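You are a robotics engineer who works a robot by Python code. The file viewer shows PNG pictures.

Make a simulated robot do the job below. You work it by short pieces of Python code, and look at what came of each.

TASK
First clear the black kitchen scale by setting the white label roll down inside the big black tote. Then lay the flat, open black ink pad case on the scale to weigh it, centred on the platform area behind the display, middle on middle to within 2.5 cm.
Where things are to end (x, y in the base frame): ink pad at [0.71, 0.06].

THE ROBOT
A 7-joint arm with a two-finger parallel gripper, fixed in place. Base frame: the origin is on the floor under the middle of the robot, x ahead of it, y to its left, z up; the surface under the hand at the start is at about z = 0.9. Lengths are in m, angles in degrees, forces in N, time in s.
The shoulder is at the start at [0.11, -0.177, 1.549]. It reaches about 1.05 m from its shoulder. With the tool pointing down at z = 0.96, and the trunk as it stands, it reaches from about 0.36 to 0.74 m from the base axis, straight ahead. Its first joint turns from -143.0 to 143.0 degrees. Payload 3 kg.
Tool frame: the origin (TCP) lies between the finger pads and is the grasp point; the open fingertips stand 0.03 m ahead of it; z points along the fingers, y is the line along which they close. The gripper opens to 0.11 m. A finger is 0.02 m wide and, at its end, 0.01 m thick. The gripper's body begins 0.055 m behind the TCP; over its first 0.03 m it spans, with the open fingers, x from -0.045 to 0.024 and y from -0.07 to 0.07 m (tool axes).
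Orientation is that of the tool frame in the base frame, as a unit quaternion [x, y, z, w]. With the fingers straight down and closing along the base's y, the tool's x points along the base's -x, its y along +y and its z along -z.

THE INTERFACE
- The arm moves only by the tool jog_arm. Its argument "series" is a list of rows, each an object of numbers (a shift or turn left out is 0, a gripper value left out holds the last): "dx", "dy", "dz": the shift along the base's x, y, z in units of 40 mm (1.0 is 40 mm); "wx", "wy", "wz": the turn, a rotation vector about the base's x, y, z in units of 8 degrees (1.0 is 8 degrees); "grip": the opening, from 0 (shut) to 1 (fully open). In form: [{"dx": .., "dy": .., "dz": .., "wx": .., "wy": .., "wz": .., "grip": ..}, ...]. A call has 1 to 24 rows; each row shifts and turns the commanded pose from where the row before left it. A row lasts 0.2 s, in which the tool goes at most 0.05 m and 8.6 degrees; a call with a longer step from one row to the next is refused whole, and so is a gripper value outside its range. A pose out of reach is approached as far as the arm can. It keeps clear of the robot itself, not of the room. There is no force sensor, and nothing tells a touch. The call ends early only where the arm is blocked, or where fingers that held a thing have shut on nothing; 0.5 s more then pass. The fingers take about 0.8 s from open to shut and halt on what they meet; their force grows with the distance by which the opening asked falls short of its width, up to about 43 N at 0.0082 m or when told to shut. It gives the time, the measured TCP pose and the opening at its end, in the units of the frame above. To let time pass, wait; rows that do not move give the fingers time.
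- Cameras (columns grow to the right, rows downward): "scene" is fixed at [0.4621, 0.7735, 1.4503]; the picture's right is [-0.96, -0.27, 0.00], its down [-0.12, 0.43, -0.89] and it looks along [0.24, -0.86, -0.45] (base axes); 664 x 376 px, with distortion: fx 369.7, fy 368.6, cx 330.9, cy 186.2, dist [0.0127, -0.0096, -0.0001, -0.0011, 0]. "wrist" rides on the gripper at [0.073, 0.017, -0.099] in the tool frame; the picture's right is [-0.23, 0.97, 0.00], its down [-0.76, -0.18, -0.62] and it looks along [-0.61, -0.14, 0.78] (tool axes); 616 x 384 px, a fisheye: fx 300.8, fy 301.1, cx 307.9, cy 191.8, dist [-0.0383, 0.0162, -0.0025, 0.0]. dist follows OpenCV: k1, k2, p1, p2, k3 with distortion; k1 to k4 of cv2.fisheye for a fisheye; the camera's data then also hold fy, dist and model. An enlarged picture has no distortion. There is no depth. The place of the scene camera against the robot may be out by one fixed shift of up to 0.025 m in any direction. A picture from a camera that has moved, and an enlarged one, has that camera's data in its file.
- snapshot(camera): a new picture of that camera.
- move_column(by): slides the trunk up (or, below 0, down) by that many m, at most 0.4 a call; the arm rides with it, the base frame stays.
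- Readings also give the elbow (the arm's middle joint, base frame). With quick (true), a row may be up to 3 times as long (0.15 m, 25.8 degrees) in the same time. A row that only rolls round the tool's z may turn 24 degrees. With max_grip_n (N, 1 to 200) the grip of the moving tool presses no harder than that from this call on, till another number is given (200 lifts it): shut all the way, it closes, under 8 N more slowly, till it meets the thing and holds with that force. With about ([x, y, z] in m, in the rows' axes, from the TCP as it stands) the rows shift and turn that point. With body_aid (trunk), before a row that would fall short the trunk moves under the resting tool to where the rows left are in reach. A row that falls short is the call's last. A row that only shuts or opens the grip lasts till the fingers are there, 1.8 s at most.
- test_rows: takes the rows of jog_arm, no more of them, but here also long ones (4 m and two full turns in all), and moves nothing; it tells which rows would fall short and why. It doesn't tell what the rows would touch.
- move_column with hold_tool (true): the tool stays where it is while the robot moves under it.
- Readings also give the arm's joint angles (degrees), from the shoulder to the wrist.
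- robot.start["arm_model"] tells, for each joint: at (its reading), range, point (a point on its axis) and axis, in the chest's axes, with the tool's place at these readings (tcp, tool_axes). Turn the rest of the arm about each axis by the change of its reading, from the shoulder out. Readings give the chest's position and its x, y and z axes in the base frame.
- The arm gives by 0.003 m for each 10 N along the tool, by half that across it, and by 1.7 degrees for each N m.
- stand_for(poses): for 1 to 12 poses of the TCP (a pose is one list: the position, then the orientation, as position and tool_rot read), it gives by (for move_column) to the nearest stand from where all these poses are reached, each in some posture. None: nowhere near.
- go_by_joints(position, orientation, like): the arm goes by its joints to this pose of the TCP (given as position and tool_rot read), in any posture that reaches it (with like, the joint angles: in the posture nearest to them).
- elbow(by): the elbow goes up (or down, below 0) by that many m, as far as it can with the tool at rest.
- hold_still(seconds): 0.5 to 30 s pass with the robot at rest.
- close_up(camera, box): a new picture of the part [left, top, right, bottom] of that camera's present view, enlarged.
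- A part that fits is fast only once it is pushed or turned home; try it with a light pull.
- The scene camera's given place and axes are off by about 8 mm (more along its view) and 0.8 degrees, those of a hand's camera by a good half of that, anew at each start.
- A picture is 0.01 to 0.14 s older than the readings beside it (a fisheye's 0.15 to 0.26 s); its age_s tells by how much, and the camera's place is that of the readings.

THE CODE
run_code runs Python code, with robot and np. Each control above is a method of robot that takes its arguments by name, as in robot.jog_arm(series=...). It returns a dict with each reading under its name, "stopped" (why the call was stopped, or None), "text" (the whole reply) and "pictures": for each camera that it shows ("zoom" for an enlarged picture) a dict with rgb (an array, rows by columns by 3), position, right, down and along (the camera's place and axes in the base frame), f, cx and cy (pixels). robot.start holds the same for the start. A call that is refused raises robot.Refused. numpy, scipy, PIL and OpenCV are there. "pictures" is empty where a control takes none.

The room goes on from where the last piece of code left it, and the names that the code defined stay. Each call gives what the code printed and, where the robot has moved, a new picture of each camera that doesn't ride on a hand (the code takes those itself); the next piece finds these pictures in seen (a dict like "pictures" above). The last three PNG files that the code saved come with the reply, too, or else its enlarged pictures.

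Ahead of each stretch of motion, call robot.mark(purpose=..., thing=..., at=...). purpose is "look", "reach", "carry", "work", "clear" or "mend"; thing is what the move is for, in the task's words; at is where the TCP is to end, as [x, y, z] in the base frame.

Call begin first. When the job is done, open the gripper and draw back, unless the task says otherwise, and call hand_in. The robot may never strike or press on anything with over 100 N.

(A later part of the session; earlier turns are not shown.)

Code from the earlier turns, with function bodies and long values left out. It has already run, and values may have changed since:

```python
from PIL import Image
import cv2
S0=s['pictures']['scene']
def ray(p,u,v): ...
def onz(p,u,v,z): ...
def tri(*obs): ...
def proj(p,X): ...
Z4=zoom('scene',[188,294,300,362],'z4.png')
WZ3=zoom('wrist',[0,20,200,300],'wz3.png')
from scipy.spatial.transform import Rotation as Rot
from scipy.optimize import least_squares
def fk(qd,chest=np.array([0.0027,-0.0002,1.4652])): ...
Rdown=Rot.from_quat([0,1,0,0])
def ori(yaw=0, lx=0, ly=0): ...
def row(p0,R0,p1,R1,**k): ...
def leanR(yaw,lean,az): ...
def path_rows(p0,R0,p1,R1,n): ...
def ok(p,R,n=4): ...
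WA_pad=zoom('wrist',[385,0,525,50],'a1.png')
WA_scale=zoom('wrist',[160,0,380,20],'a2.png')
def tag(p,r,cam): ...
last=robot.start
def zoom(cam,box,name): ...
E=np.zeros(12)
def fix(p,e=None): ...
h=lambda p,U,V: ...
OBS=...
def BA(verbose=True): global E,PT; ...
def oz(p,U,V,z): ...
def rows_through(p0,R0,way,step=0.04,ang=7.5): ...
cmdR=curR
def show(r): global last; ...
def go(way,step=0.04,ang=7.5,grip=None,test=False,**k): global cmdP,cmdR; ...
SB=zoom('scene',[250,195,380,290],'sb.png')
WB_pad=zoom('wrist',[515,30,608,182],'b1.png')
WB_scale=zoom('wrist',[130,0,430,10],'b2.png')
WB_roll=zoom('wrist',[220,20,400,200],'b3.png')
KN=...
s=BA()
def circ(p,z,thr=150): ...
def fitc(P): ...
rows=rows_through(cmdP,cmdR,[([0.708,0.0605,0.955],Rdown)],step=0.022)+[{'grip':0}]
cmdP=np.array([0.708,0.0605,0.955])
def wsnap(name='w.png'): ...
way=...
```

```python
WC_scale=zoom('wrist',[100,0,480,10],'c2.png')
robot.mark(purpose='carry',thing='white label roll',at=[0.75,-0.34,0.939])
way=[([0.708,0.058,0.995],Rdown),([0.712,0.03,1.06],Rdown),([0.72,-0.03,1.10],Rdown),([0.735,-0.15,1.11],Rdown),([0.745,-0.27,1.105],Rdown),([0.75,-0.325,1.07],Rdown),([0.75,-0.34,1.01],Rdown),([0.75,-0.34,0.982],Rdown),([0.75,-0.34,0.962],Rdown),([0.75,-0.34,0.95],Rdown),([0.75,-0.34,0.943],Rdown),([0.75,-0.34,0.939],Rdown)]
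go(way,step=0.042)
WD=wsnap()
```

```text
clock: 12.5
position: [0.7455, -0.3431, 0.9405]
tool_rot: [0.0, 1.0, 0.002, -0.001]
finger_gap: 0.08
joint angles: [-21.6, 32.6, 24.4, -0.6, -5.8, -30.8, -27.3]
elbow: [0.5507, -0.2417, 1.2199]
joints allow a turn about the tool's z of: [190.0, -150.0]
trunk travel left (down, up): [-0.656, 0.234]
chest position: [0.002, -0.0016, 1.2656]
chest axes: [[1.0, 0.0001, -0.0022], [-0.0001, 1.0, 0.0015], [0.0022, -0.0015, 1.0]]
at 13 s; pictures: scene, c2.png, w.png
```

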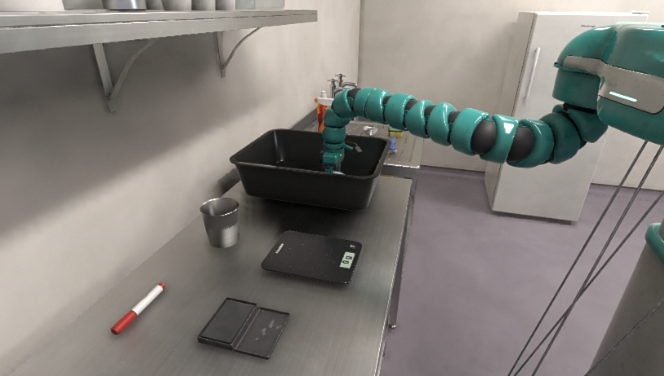

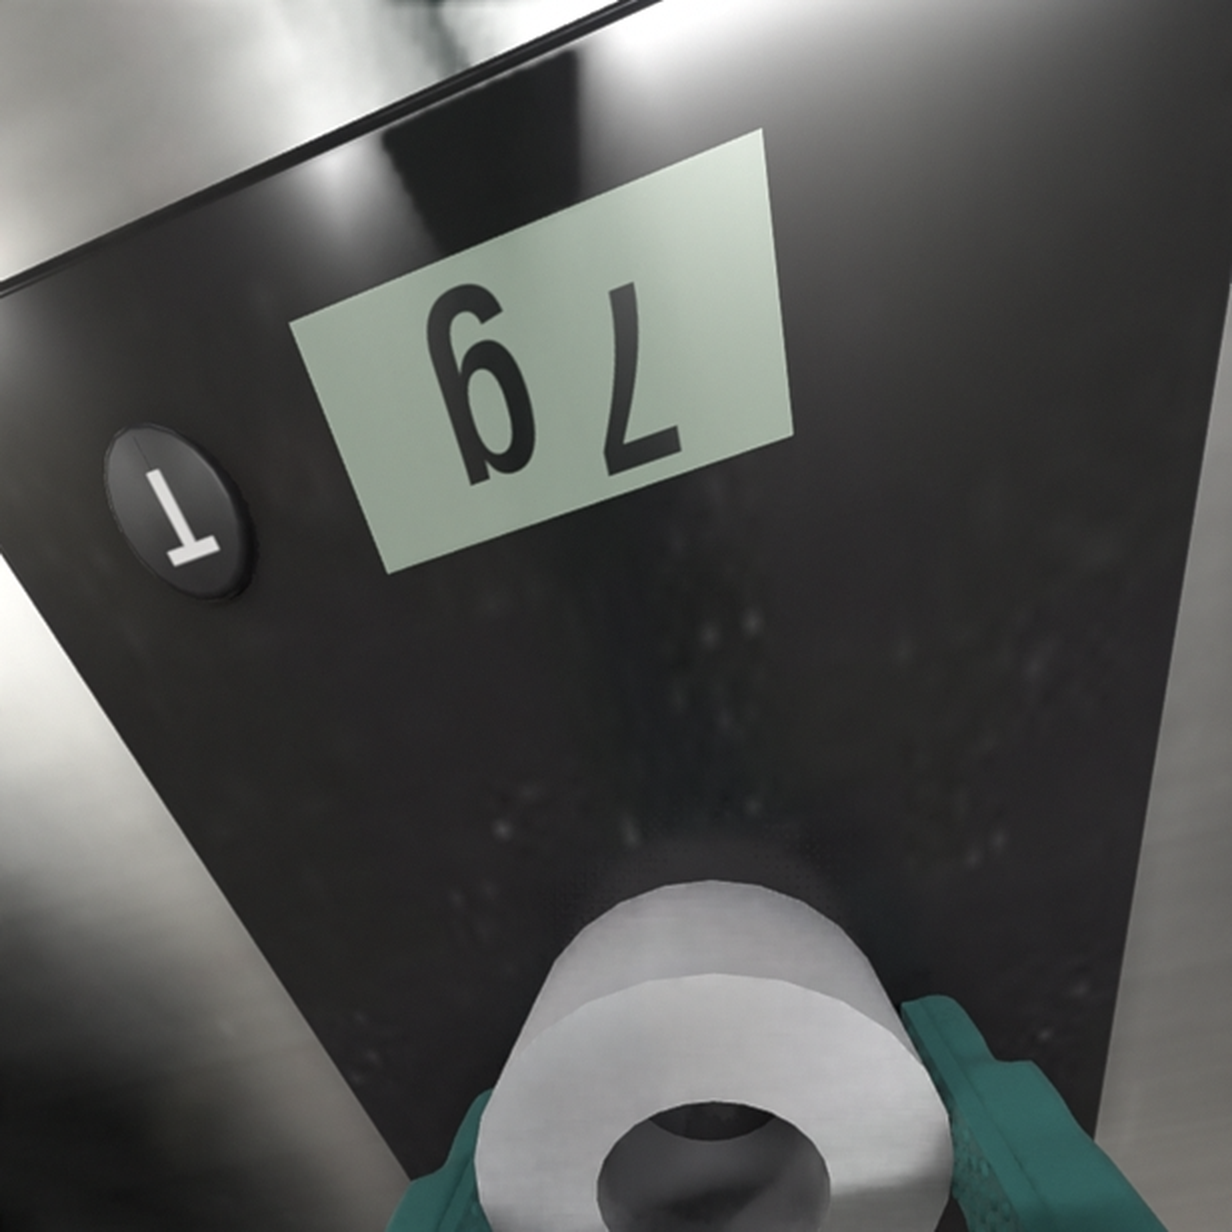

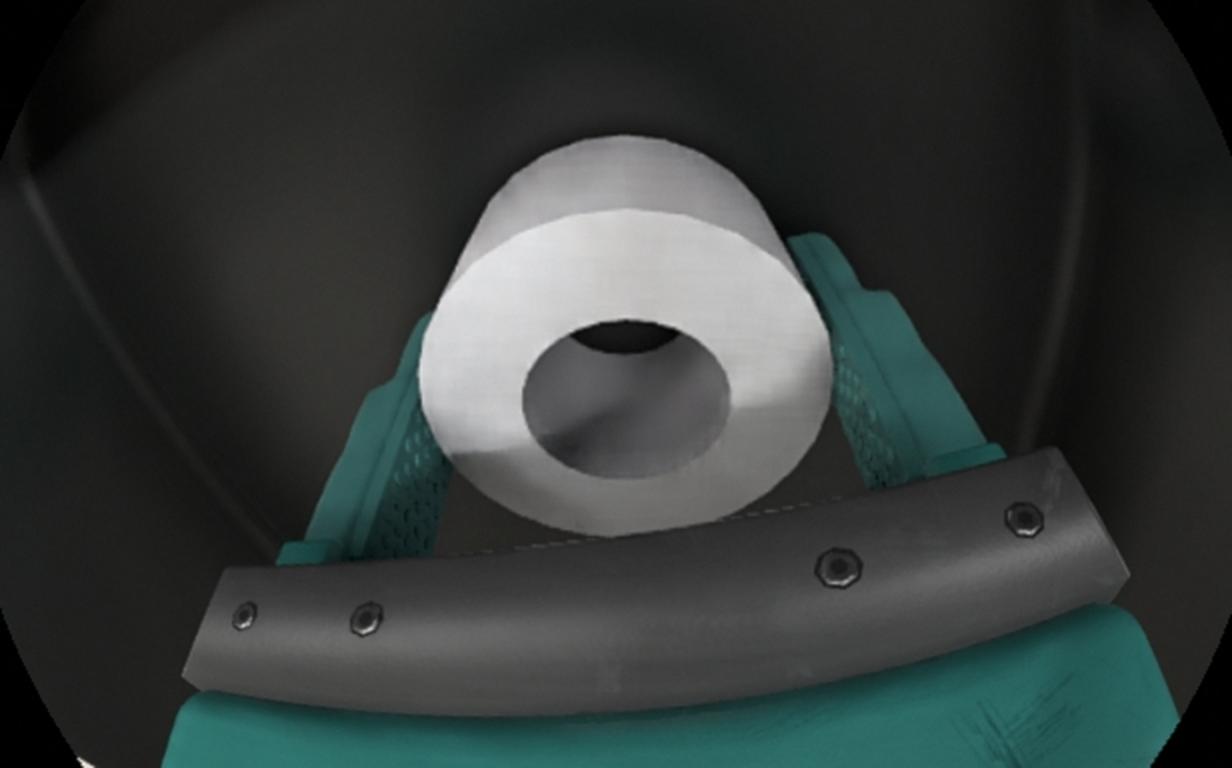

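```python
OBS['d1'].append(h(WC_scale,289,323));OBS['d2'].append(h(WC_scale,388,574));OBS['d3'].append(h(WC_scale,793,435));OBS['d4'].append(h(WC_scale,762,128));OBS['sp2'].append(h(WC_scale,503,829))
DV={}
def key(p): return tuple(p['tp'])
def fix(p,e=None,dv=None):
    e=E if e is None else e; dv=DV if dv is None else dv; q=dict(p)
    if p['cam']=='scene': dR=Rot.from_rotvec(e[3:6]).as_matrix(); dp=e[:3]
    else:
        v=dv.get(key(p),np.zeros(6)); dR=Rot.from_rotvec(p['tR']@e[9:12]+v[3:]).as_matrix(); dp=p['tR']@e[6:9]+v[:3]
    q['position']=p['position']+dp
    for k in ('right','down','along'): q[k]=dR@p[k]
    return q
FLAT=[['d1','d2','d3','d4'],['f1','f2','f3','f4']]
def BA(verbose=True):
    global E,PT,DV
    names=list(OBS); keys=sorted({key(p) for n in names for p,_,_ in OBS[n] if p['cam']=='wrist'}); nk=len(keys); o=15+6*nk
    x0=np.concatenate([E,np.zeros(3+6*nk)]+[tri(*[(fix(p),u,v) for p,u,v in OBS[n]])[0] for n in names])
    def res(x):
        e=x[:12]; r=list(e/np.array([.02]*3+[.012]*3+[.004]*3+[.007]*3)); f=x[12:15]; r+=list(f/0.0006)
        dv={k:x[15+6*i:21+6*i] for i,k in enumerate(keys)}
        for v in dv.values(): r+=list(v/np.array([.0004]*3+[.002]*3))
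        X={n:x[o+3*i:o+3+3*i] for i,n in enumerate(names)}
        for n in names:
            for p,u,v in OBS[n]: r+=list((proj(fix(p,e,dv),X[n])-[u,v])/(0.6 if n[0]=='d' else 1.5))
        for (p,u,v),T in KN: r+=list((proj(fix(p,e,{}),p['tp']+p['tR']@(np.array(T)+np.sign(T)*f))-[u,v])/1.5)
        for g in FLAT:
            z=np.array([X[n][2] for n in g]); r+=list((z-z.mean())/0.0002)
        return np.array(r)
    s=least_squares(res,x0,x_scale=0.01); E=s.x[:12]; PT={n:s.x[o+3*i:o+3+3*i] for i,n in enumerate(names)}; DV={k:s.x[15+6*i:21+6*i] for i,k in enumerate(keys)}
    sd=np.sqrt(np.diag(np.linalg.inv(s.jac.T@s.jac)))
    if verbose:
        print('E',E,'fing',s.x[12:15],'rms',np.sqrt(np.mean(s.fun[o:]**2)),'max',np.abs(s.fun[o:]).max())
        for k in DV: print(np.array(k),DV[k])
        for i,n in enumerate(names): print(n,PT[n],sd[o+3*i:o+3+3*i])
    return s
s=BA()
# heights from the scene view on the pad's +y face
def ony(p,U,V,y):
    o,d=ray(fix(p),(U-.5)/2,(V-.5)/2); return o+d*(y-o[1])/d[1]
yy=PT['f3'][1]+0.006
print('base rim',ony(Z4,340,519,yy),'base bottom',ony(Z4,345,586,yy),'lid rim',ony(Z4,740,651,yy),'lid bottom',ony(Z4,742,686,yy))
```

```text
E [-0.0129 -0.0038  0.0152 -0.0175  0.0019 -0.0021 -0.0026 -0.0011  0.0055
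  0.0016  0.0041  0.0016] fing [-0.0004  0.0004 -0.0001] rms 0.5374675668779736 max 1.4928729437040904
[0.7047 0.0601 0.955 ] [-0.     -0.0006 -0.0001 -0.0022 -0.0001  0.0003]
[0.7072 0.0617 1.0166] [ 0.0003  0.0007  0.0004  0.004  -0.0009 -0.0016]
[0.7572 0.0916 1.2194] [ 0.     -0.0002 -0.0001 -0.0021 -0.      0.0007]
d1 [0.5915 0.0315 0.919 ] [0.0006 0.0006 0.001 ]
d2 [0.6153 0.0315 0.9189] [0.0005 0.0006 0.001 ]
d3 [0.6151 0.0909 0.9188] [0.0005 0.0005 0.0009]
f1 [0.8133 0.2567 0.9136] [0.001  0.0009 0.0012]
f2 [0.7523 0.2558 0.9135] [0.0009 0.0008 0.0011]
f3 [0.7529 0.3541 0.9136] [0.0011 0.001  0.0012]
f4 [0.8128 0.3539 0.9136] [0.0012 0.001  0.0012]
spot [0.7154 0.3234 0.9031] [0.001  0.0009 0.0012]
d4 [0.5914 0.0909 0.9188] [0.0006 0.0006 0.001 ]
sp2 [0.6506 0.0335 0.9171] [0.0006 0.0008 0.0029]
base rim [0.78   0.3601 0.917 ] base bottom [0.7814 0.3601 0.901 ] lid rim [0.7084 0.3601 0.9098] lid bottom [0.7088 0.3601 0.9016]
at 13 s; pictures: none, as the robot has not moved
```

```python
def sync():
    global cmdP,cmdR
    cmdP=np.array(last['position']);cmdR=Rot.from_quat(last['tool_rot'])
sync()
print('table front edge',oz(WZ3,300,355,0.901),oz(WZ3,1000,10,0.901),onz(fix(S0),383,340,0.901))
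print('scale edges',oz(WB_scale,1190,580,0.9185),oz(WB_scale,260,850,0.9185),oz(WB_scale,600,137,0.9185),oz(WA_scale,800,1086,0.9185))
print('lid corners',[oz(WA_pad,*t,0.909) for t in [(279,311),(878,132),(783,586),(259,727)]])
print('base corners',[oz(WA_pad,*t,0.917) for t in [(273,738),(798,599),(718,960),(260,1063)]])
Rl=ori(0,22,0)
out=[([0.745,-0.34,1.0],Rdown),([0.742,-0.32,1.06],Rdown),([0.735,-0.26,1.095],Rdown)]
trav=[([0.72,-0.12,1.10],ori(0,4,0)),([0.70,0.08,1.07],ori(0,13,0)),([0.688,0.24,1.015],ori(0,20,0)),([0.686,0.295,0.985],Rl),([0.686,0.305,0.97],Rl)]
drag=[([0.686,0.305,0.9355],Rl),([0.546,0.245,0.9355],Rl)]
for yaw in (90,-90):
    go(out+trav+drag+[([0.56,0.245,0.97],Rl),([0.655,0.245,0.97],ori(yaw)),([0.655,0.245,0.934],ori(yaw)),([0.655,0.245,0.99],ori(yaw)),([0.745,0.06,0.99],ori(yaw)),([0.745,0.06,0.95],ori(yaw))],step=0.2,ang=35,test=True)
```

```text
table front edge [ 0.4928 -0.234   0.901 ] [0.4913 0.1797 0.901 ] [0.4868 0.2593 0.901 ]
scale edges [0.645  0.1449 0.9185] [ 0.6453 -0.0222  0.9185] [0.5813 0.0676 0.9185] [0.7979 0.0625 0.9185]
lid corners [array([0.6755, 0.2504, 0.909 ]), array([0.676 , 0.3591, 0.909 ]), array([0.7455, 0.3597, 0.909 ]), array([0.7458, 0.25  , 0.909 ])]
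base corners [array([0.7475, 0.2503, 0.917 ]), array([0.7474, 0.3584, 0.917 ]), array([0.8189, 0.3585, 0.917 ]), array([0.8179, 0.251 , 0.917 ])]
20 would fall short: row 12 (row 12: joint 3, 6 at its end (1 is at the shoulder); short by 0.012 m and 0.0 degrees; another posture of the arm reaches the last pose; with body_aid the robot looks for a place from which the rows are in reach)
20 would fall short: row 12 (row 12: joint 3, 6 at its end (1 is at the shoulder); short by 0.012 m and 0.0 degrees; another posture of the arm reaches the last pose; with body_aid the robot looks for a place from which the rows are in reach)
at 13 s; pictures: scene
```

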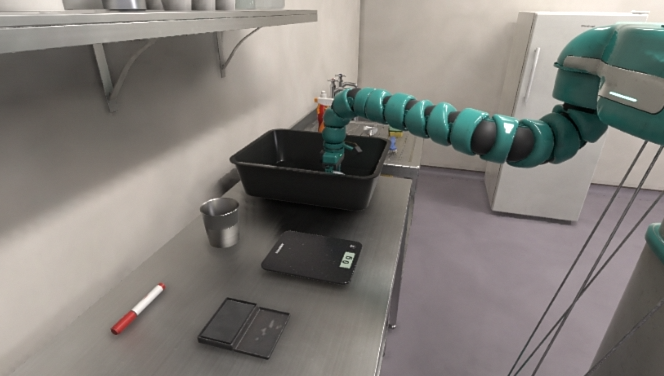

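```python
def cp(c,R): return (np.array(c)-R.apply([0.01,0,0.03]),R)
drag=[cp([0.688,0.305,0.904],Rl),cp([0.678,0.305,0.904],Rl),cp([0.614,0.276,0.904],ori(0,13,0)),cp([0.55,0.247,0.904],ori(0,4,0))]
print(drag[0][0])
for yaw in (90,-90):
    go(out+trav+drag+[([0.565,0.245,0.965],ori(0,2,0)),([0.655,0.245,0.97],ori(yaw)),([0.655,0.245,0.934],ori(yaw)),([0.655,0.245,0.99],ori(yaw)),([0.745,0.06,0.99],ori(yaw)),([0.745,0.06,0.95],ori(yaw))],step=0.2,ang=35,test=True)
```

```text
[0.686  0.305  0.9356]
22 every row is in reach
22 every row is in reach
at 13 s; pictures: scene
```

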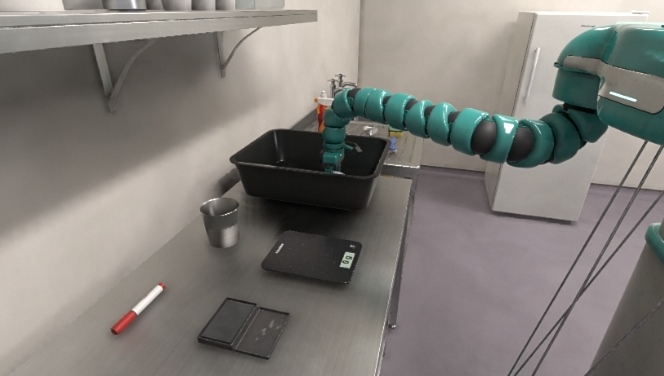

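```python
robot.mark(purpose='clear',thing='white label roll',at=[0.735,-0.26,1.095])
sync()
p1=cmdP+[0,0,-0.0015]
rows=rows_through(cmdP,cmdR,[(p1,cmdR)])+[{'grip':1}]+rows_through(p1,cmdR,out,step=0.036)
show(robot.jog_arm(series=rows))
WE=wsnap()
WE2=zoom('wrist',[120,0,420,160],'e2.png')
```

```text
clock: 15.6
position: [0.7358, -0.2578, 1.0953]
tool_rot: [0.0, 1.0, -0.002, 0.0]
finger_gap: 0.1095
joint angles: [-34.9, 35.6, 26.7, 4.4, -15.2, -38.9, -24.3]
elbow: [0.5353, -0.1661, 1.2993]
joints allow a turn about the tool's z of: [190.0, -140.0]
trunk travel left (down, up): [-0.656, 0.234]
chest position: [0.0021, -0.0012, 1.2652]
chest axes: [[1.0, 0.0001, -0.0023], [-0.0001, 1.0, 0.0012], [0.0023, -0.0012, 1.0]]
at 16 s; pictures: scene, w.png, e2.png
```

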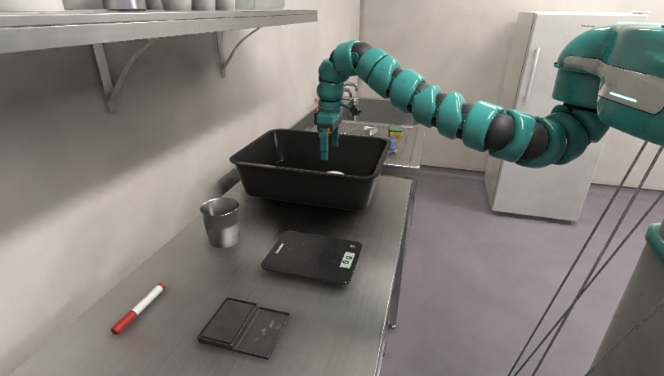

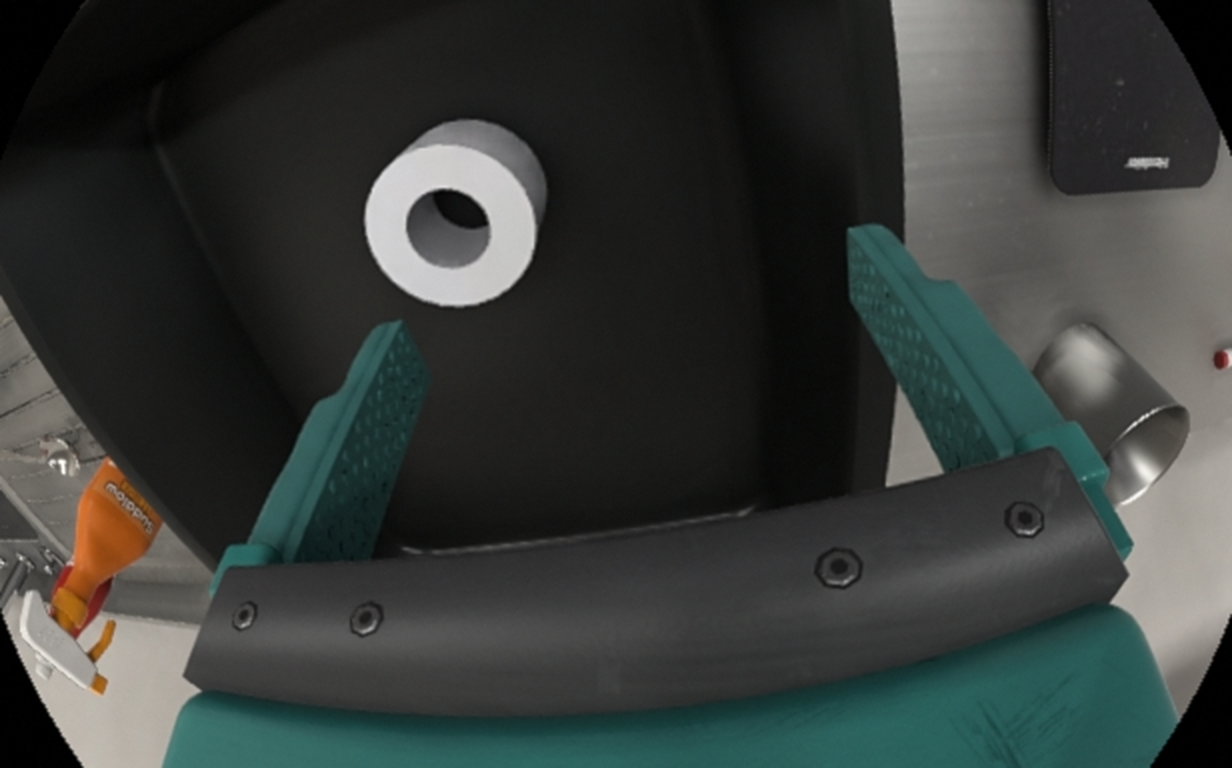

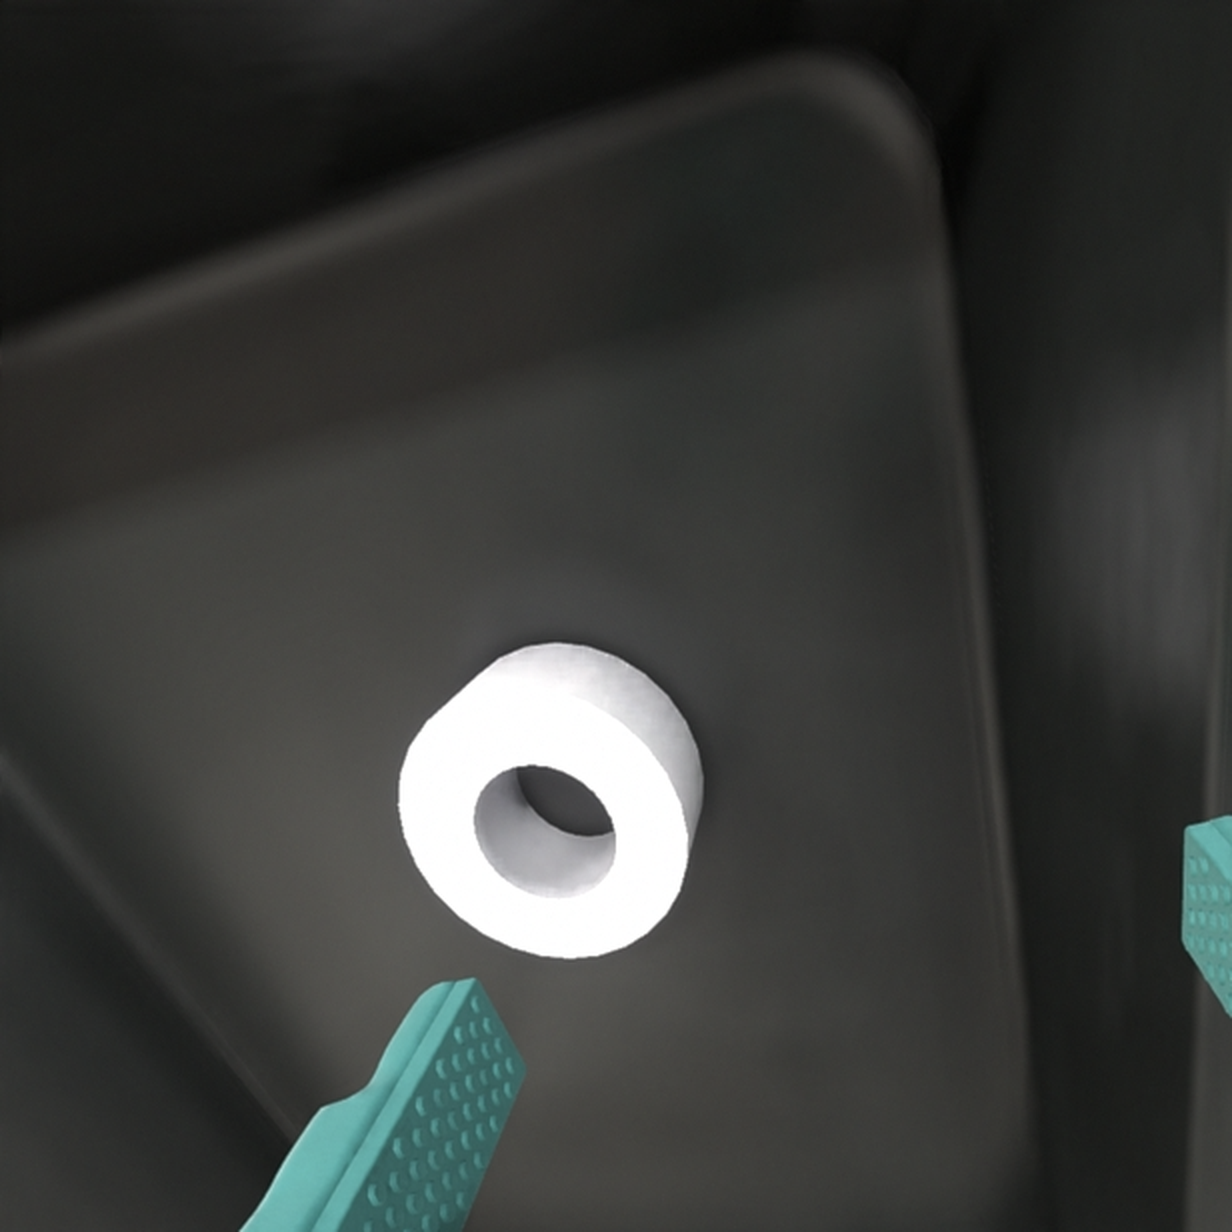

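```python
sync()
robot.mark(purpose='reach',thing='ink pad case',at=[0.686,0.305,0.9356])
go(trav,test=True)
go(trav,step=0.04,grip=0.66)
WF=wsnap()
SF=zoom('scene',[180,280,320,365],'sf.png')
WF2=zoom('wrist',[170,20,460,240],'f2.png')
```

```text
18 every row is in reach
clock: 20.3
position: [0.6861, 0.3027, 0.9693]
tool_rot: [-0.001, 0.981, 0.0, 0.192]
finger_gap: 0.0726
joint angles: [-66.9, 30.6, 14.6, 1.6, -14.4, -26.7, 37.7]
elbow: [0.4152, 0.1744, 1.1981]
joints allow a turn about the tool's z of: [130.0, -220.0]
trunk travel left (down, up): [-0.656, 0.234]
chest position: [0.0025, 0.0005, 1.2647]
chest axes: [[1.0, -0.0001, -0.0017], [0.0001, 1.0, -0.0004], [0.0017, 0.0004, 1.0]]
at 20 s; pictures: scene, w.png, sf.png, f2.png
```

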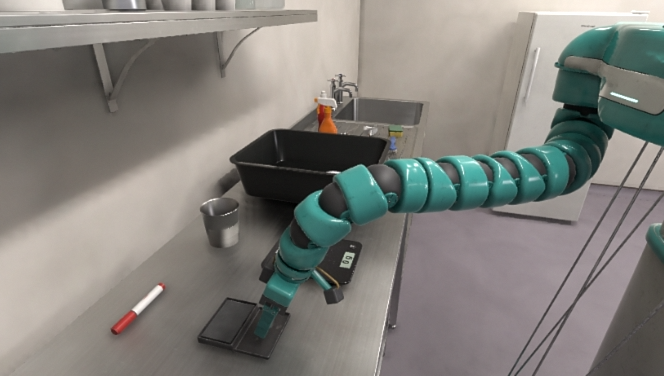

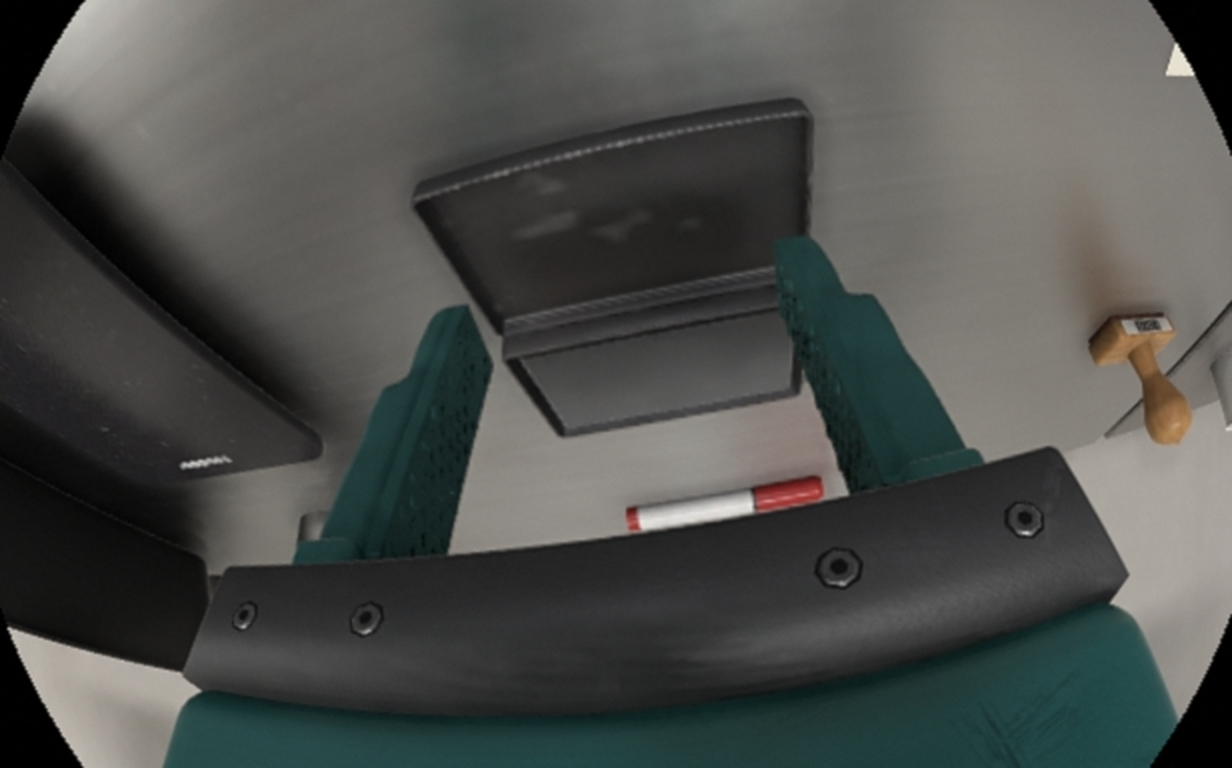

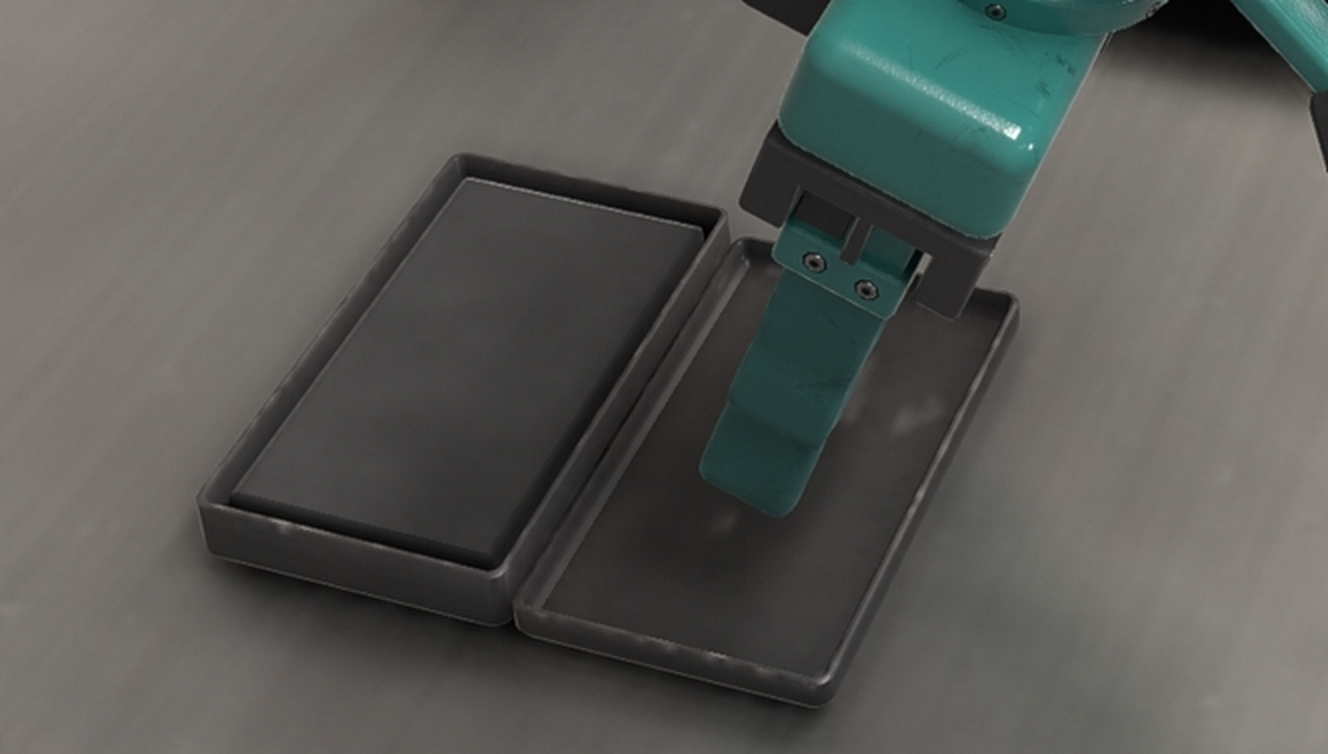

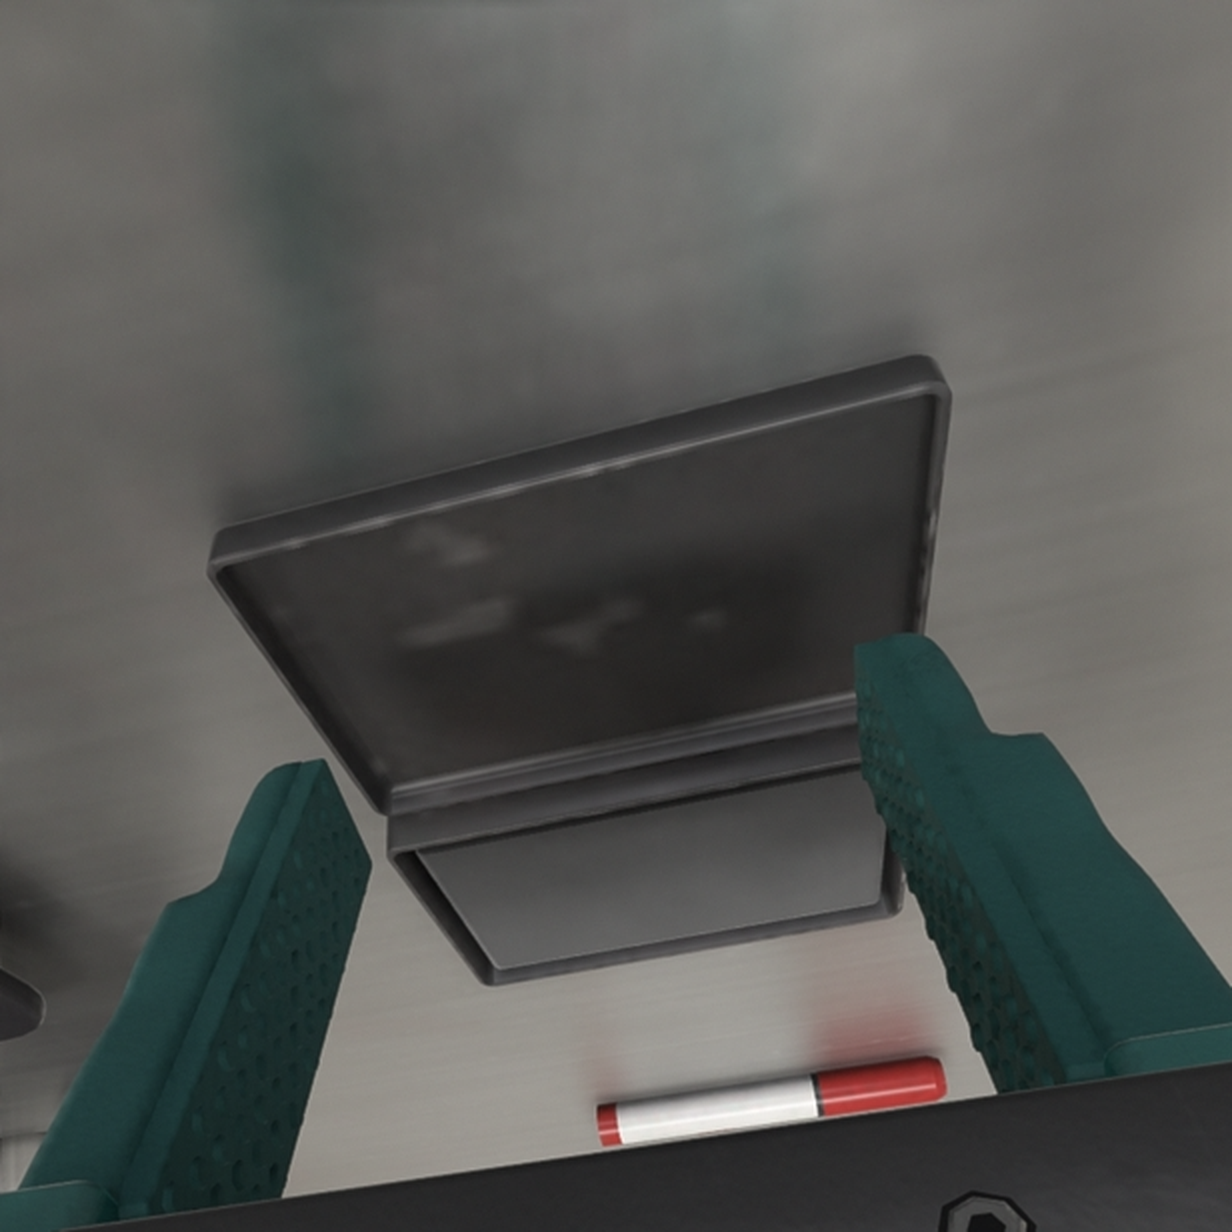

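```python
print(proj(fix(WF2),PT['spot'])*2,proj(fix(WF2),PT['f1'])*2,proj(fix(WF2),PT['f4'])*2)
OBS['spot'].append(h(WF2,709,620));OBS['f1'].append(h(WF2,496,969));OBS['f4'].append(h(WF2,880,901))
OBS['l1']=[h(WF2,212,571),h(WA_pad,284,317),h(WB_pad,641,795),h(Z4,1170,214)]
OBS['l2']=[h(WF2,943,387),h(WA_pad,870,141),h(Z4,933,696)]
OBS['b1']=[h(WF2,487,984),h(WA_pad,265,1057),h(Z4,472,37),h(WB_pad,503,1222)]
OBS['b2']=[h(WF2,392,854),h(WA_pad,277,742),h(Z4,804,108),h(WB_pad,560,1060)]
KN+=[(h(WF2,322,759),[0.01,-0.0363,0.03]),(h(WF2,372,863),[-0.01,-0.0363,0.03]),(h(WF2,855,646),[0.01,0.0363,0.03])]
s=BA()
for T in ([-0.01,0.0463,0.03],[0.01,0.0463,0.03]): print(proj(fix(SF),SF['tp']+SF['tR']@T)*2)
yy=PT['f3'][1]+0.006
print('base rim',ony(Z4,340,519,yy),'base bottom',ony(Z4,345,586,yy),'lid rim',ony(Z4,740,651,yy),'lid bottom',ony(Z4,742,686,yy))
```

```text
[701.0583 627.0157] [492.7453 974.3487] [870.7049 908.954 ]
E [-0.0121 -0.0004  0.0141 -0.0205  0.0023 -0.0041 -0.0019 -0.0016  0.0047
  0.0017  0.0017  0.0013] fing [-0.0003  0.0007 -0.0002] rms 0.6932851222100253 max 3.1817175034244656
[0.6861 0.3027 0.9693] [-0.0001 -0.0002  0.0002 -0.0005 -0.0008 -0.0012]
[0.7047 0.0601 0.955 ] [ 0.0001 -0.0006 -0.0003 -0.0019 -0.0007  0.0003]
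[0.7072 0.0617 1.0166] [ 0.0004  0.0008  0.0003  0.0037 -0.0006 -0.0015]
[0.7572 0.0916 1.2194] [-0.0001 -0.0001  0.0001 -0.0018  0.0007  0.0009]
d1 [0.5911 0.0307 0.9185] [0.0005 0.0005 0.0009]
d2 [0.615  0.0307 0.9184] [0.0005 0.0005 0.0009]
d3 [0.6148 0.0906 0.9183] [0.0005 0.0004 0.0009]
f1 [0.8135 0.2568 0.9132] [0.0008 0.0006 0.0009]
f2 [0.7524 0.2562 0.9131] [0.0007 0.0006 0.0009]
f3 [0.7529 0.3548 0.9132] [0.0009 0.0007 0.0009]
f4 [0.813  0.3547 0.9133] [0.0009 0.0007 0.0009]
spot [0.7153 0.324  0.9025] [0.0008 0.0006 0.001 ]
d4 [0.5909 0.0905 0.9183] [0.0005 0.0004 0.0009]
sp2 [0.6504 0.0329 0.9174] [0.0005 0.0008 0.0029]
l1 [0.6768 0.2518 0.9081] [0.0006 0.0005 0.0009]
l2 [0.6762 0.3587 0.9074] [0.0008 0.0006 0.001 ]
b1 [0.8176 0.2528 0.9153] [0.0008 0.0006 0.001 ]
b2 [0.7492 0.2521 0.9147] [0.0007 0.0006 0.0009]
[691.2645 471.948 ]
[779.1542 519.5726]
base rim [0.7801 0.3608 0.9166] base bottom [0.7815 0.3608 0.9007] lid rim [0.7085 0.3608 0.9092] lid bottom [0.7089 0.3608 0.9011]
at 20 s; pictures: none, as the robot has not moved
```

```python
sync()
go([cp([0.688,0.305,0.918],Rl),cp([0.688,0.305,0.908],Rl),cp([0.687,0.305,0.9035],Rl)],step=0.03)
def corner(): return np.array(last['position'])+Rot.from_quat(last['tool_rot']).apply([0.01,0,0.03])
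print(corner())
SG=zoom('scene',[180,280,320,365],'sf.png')
WG2=zoom('wrist',[170,20,460,240],'f2.png')
sync()
drag=[cp([0.679,0.304,0.9035],ori(0,21.5,0)),cp([0.669,0.300,0.9035],ori(0,20.5,0)),cp([0.614,0.276,0.9035],ori(0,13,0)),cp([0.558,0.2505,0.9035],ori(0,5,0)),cp([0.55,0.247,0.9035],ori(0,4,0))]
go(drag,step=0.016,test=True)
```

```text
clock: 21.1
position: [0.6843, 0.3073, 0.9368]
tool_rot: [-0.001, 0.981, -0.001, 0.192]
finger_gap: 0.0726
joint angles: [-63.0, 29.9, 11.8, 1.0, -14.1, -25.5, 40.6]
elbow: [0.4227, 0.1773, 1.1811]
joints allow a turn about the tool's z of: [130.0, -220.0]
trunk travel left (down, up): [-0.656, 0.234]
chest position: [0.0024, 0.0004, 1.2648]
chest axes: [[1.0, 0.0001, -0.0017], [-0.0001, 1.0, -0.0003], [0.0017, 0.0003, 1.0]]
[0.6863 0.3072 0.9052]
11 every row is in reach
at 21 s; pictures: scene, sf.png, f2.png
```

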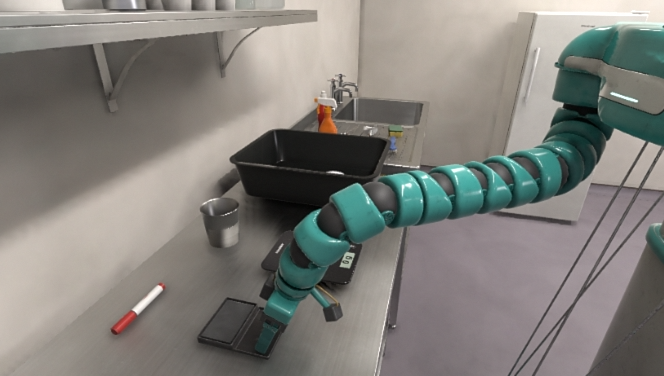

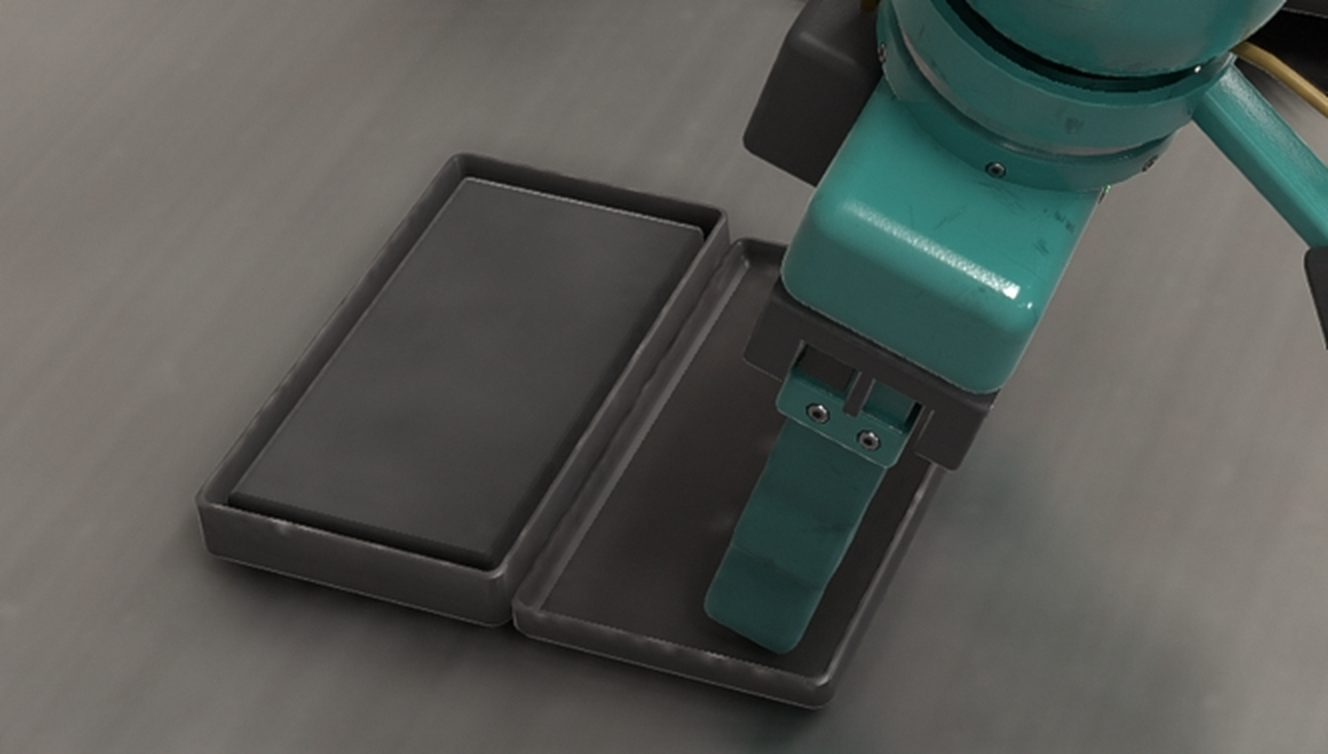

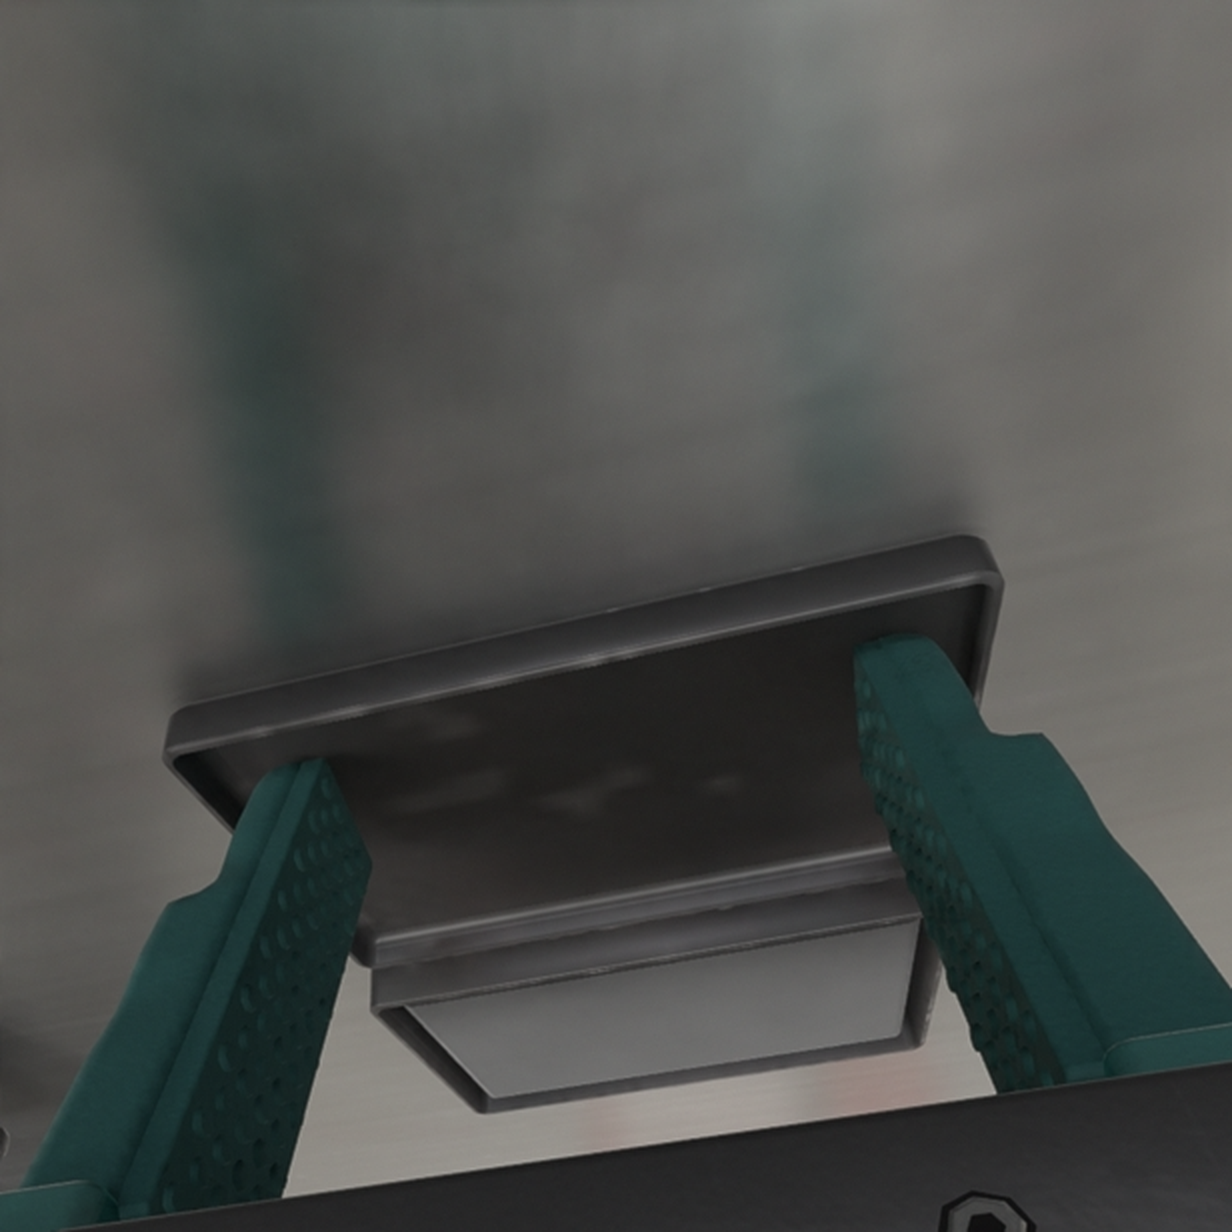

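```python
a=cv2.cvtColor(SF['rgb'],cv2.COLOR_RGB2GRAY).astype(np.float32)[60:330,80:340];b=cv2.cvtColor(SG['rgb'],cv2.COLOR_RGB2GRAY).astype(np.float32)[60:330,80:340]
print('shift px',cv2.phaseCorrelate(a,b))
sync(); zc=corner()[2]
drag=[cp([0.678,0.305,zc],ori(0,21.5,0)),cp([0.667,0.301,zc],ori(0,20.5,0)),cp([0.612,0.276,zc],ori(0,13.5,0)),cp([0.556,0.2505,zc],ori(0,6,0)),cp([0.548,0.247,zc],ori(0,5,0))]
robot.mark(purpose='work',thing='ink pad case',at=[float(v) for v in drag[-1][0].round(3)])
go(drag,step=0.016,test=True)
go(drag,step=0.016)
print(corner())
SH=zoom('scene',[240,255,390,350],'sf.png')
WH2=zoom('wrist',[170,20,460,240],'f2.png')
```

```text
shift px ((-0.29604015832822483, 0.13322653215465152), 0.9437514720859187)
11 every row is in reach
clock: 24.4
position: [0.5558, 0.2467, 0.9351]
tool_rot: [0.0, 0.999, 0.002, 0.045]
finger_gap: 0.0726
joint angles: [-88.7, 20.3, 33.6, 12.1, 27.9, -39.3, 40.6]
elbow: [0.3745, 0.1055, 1.119]
joints allow a turn about the tool's z of: [140.0, -210.0]
trunk travel left (down, up): [-0.656, 0.234]
chest position: [0.0016, 0.0007, 1.2649]
chest axes: [[1.0, -0.0002, -0.0012], [0.0002, 1.0, -0.0001], [0.0012, 0.0001, 1.0]]
[0.5485 0.2468 0.9043]
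at 24 s; pictures: scene, sf.png, f2.png
```

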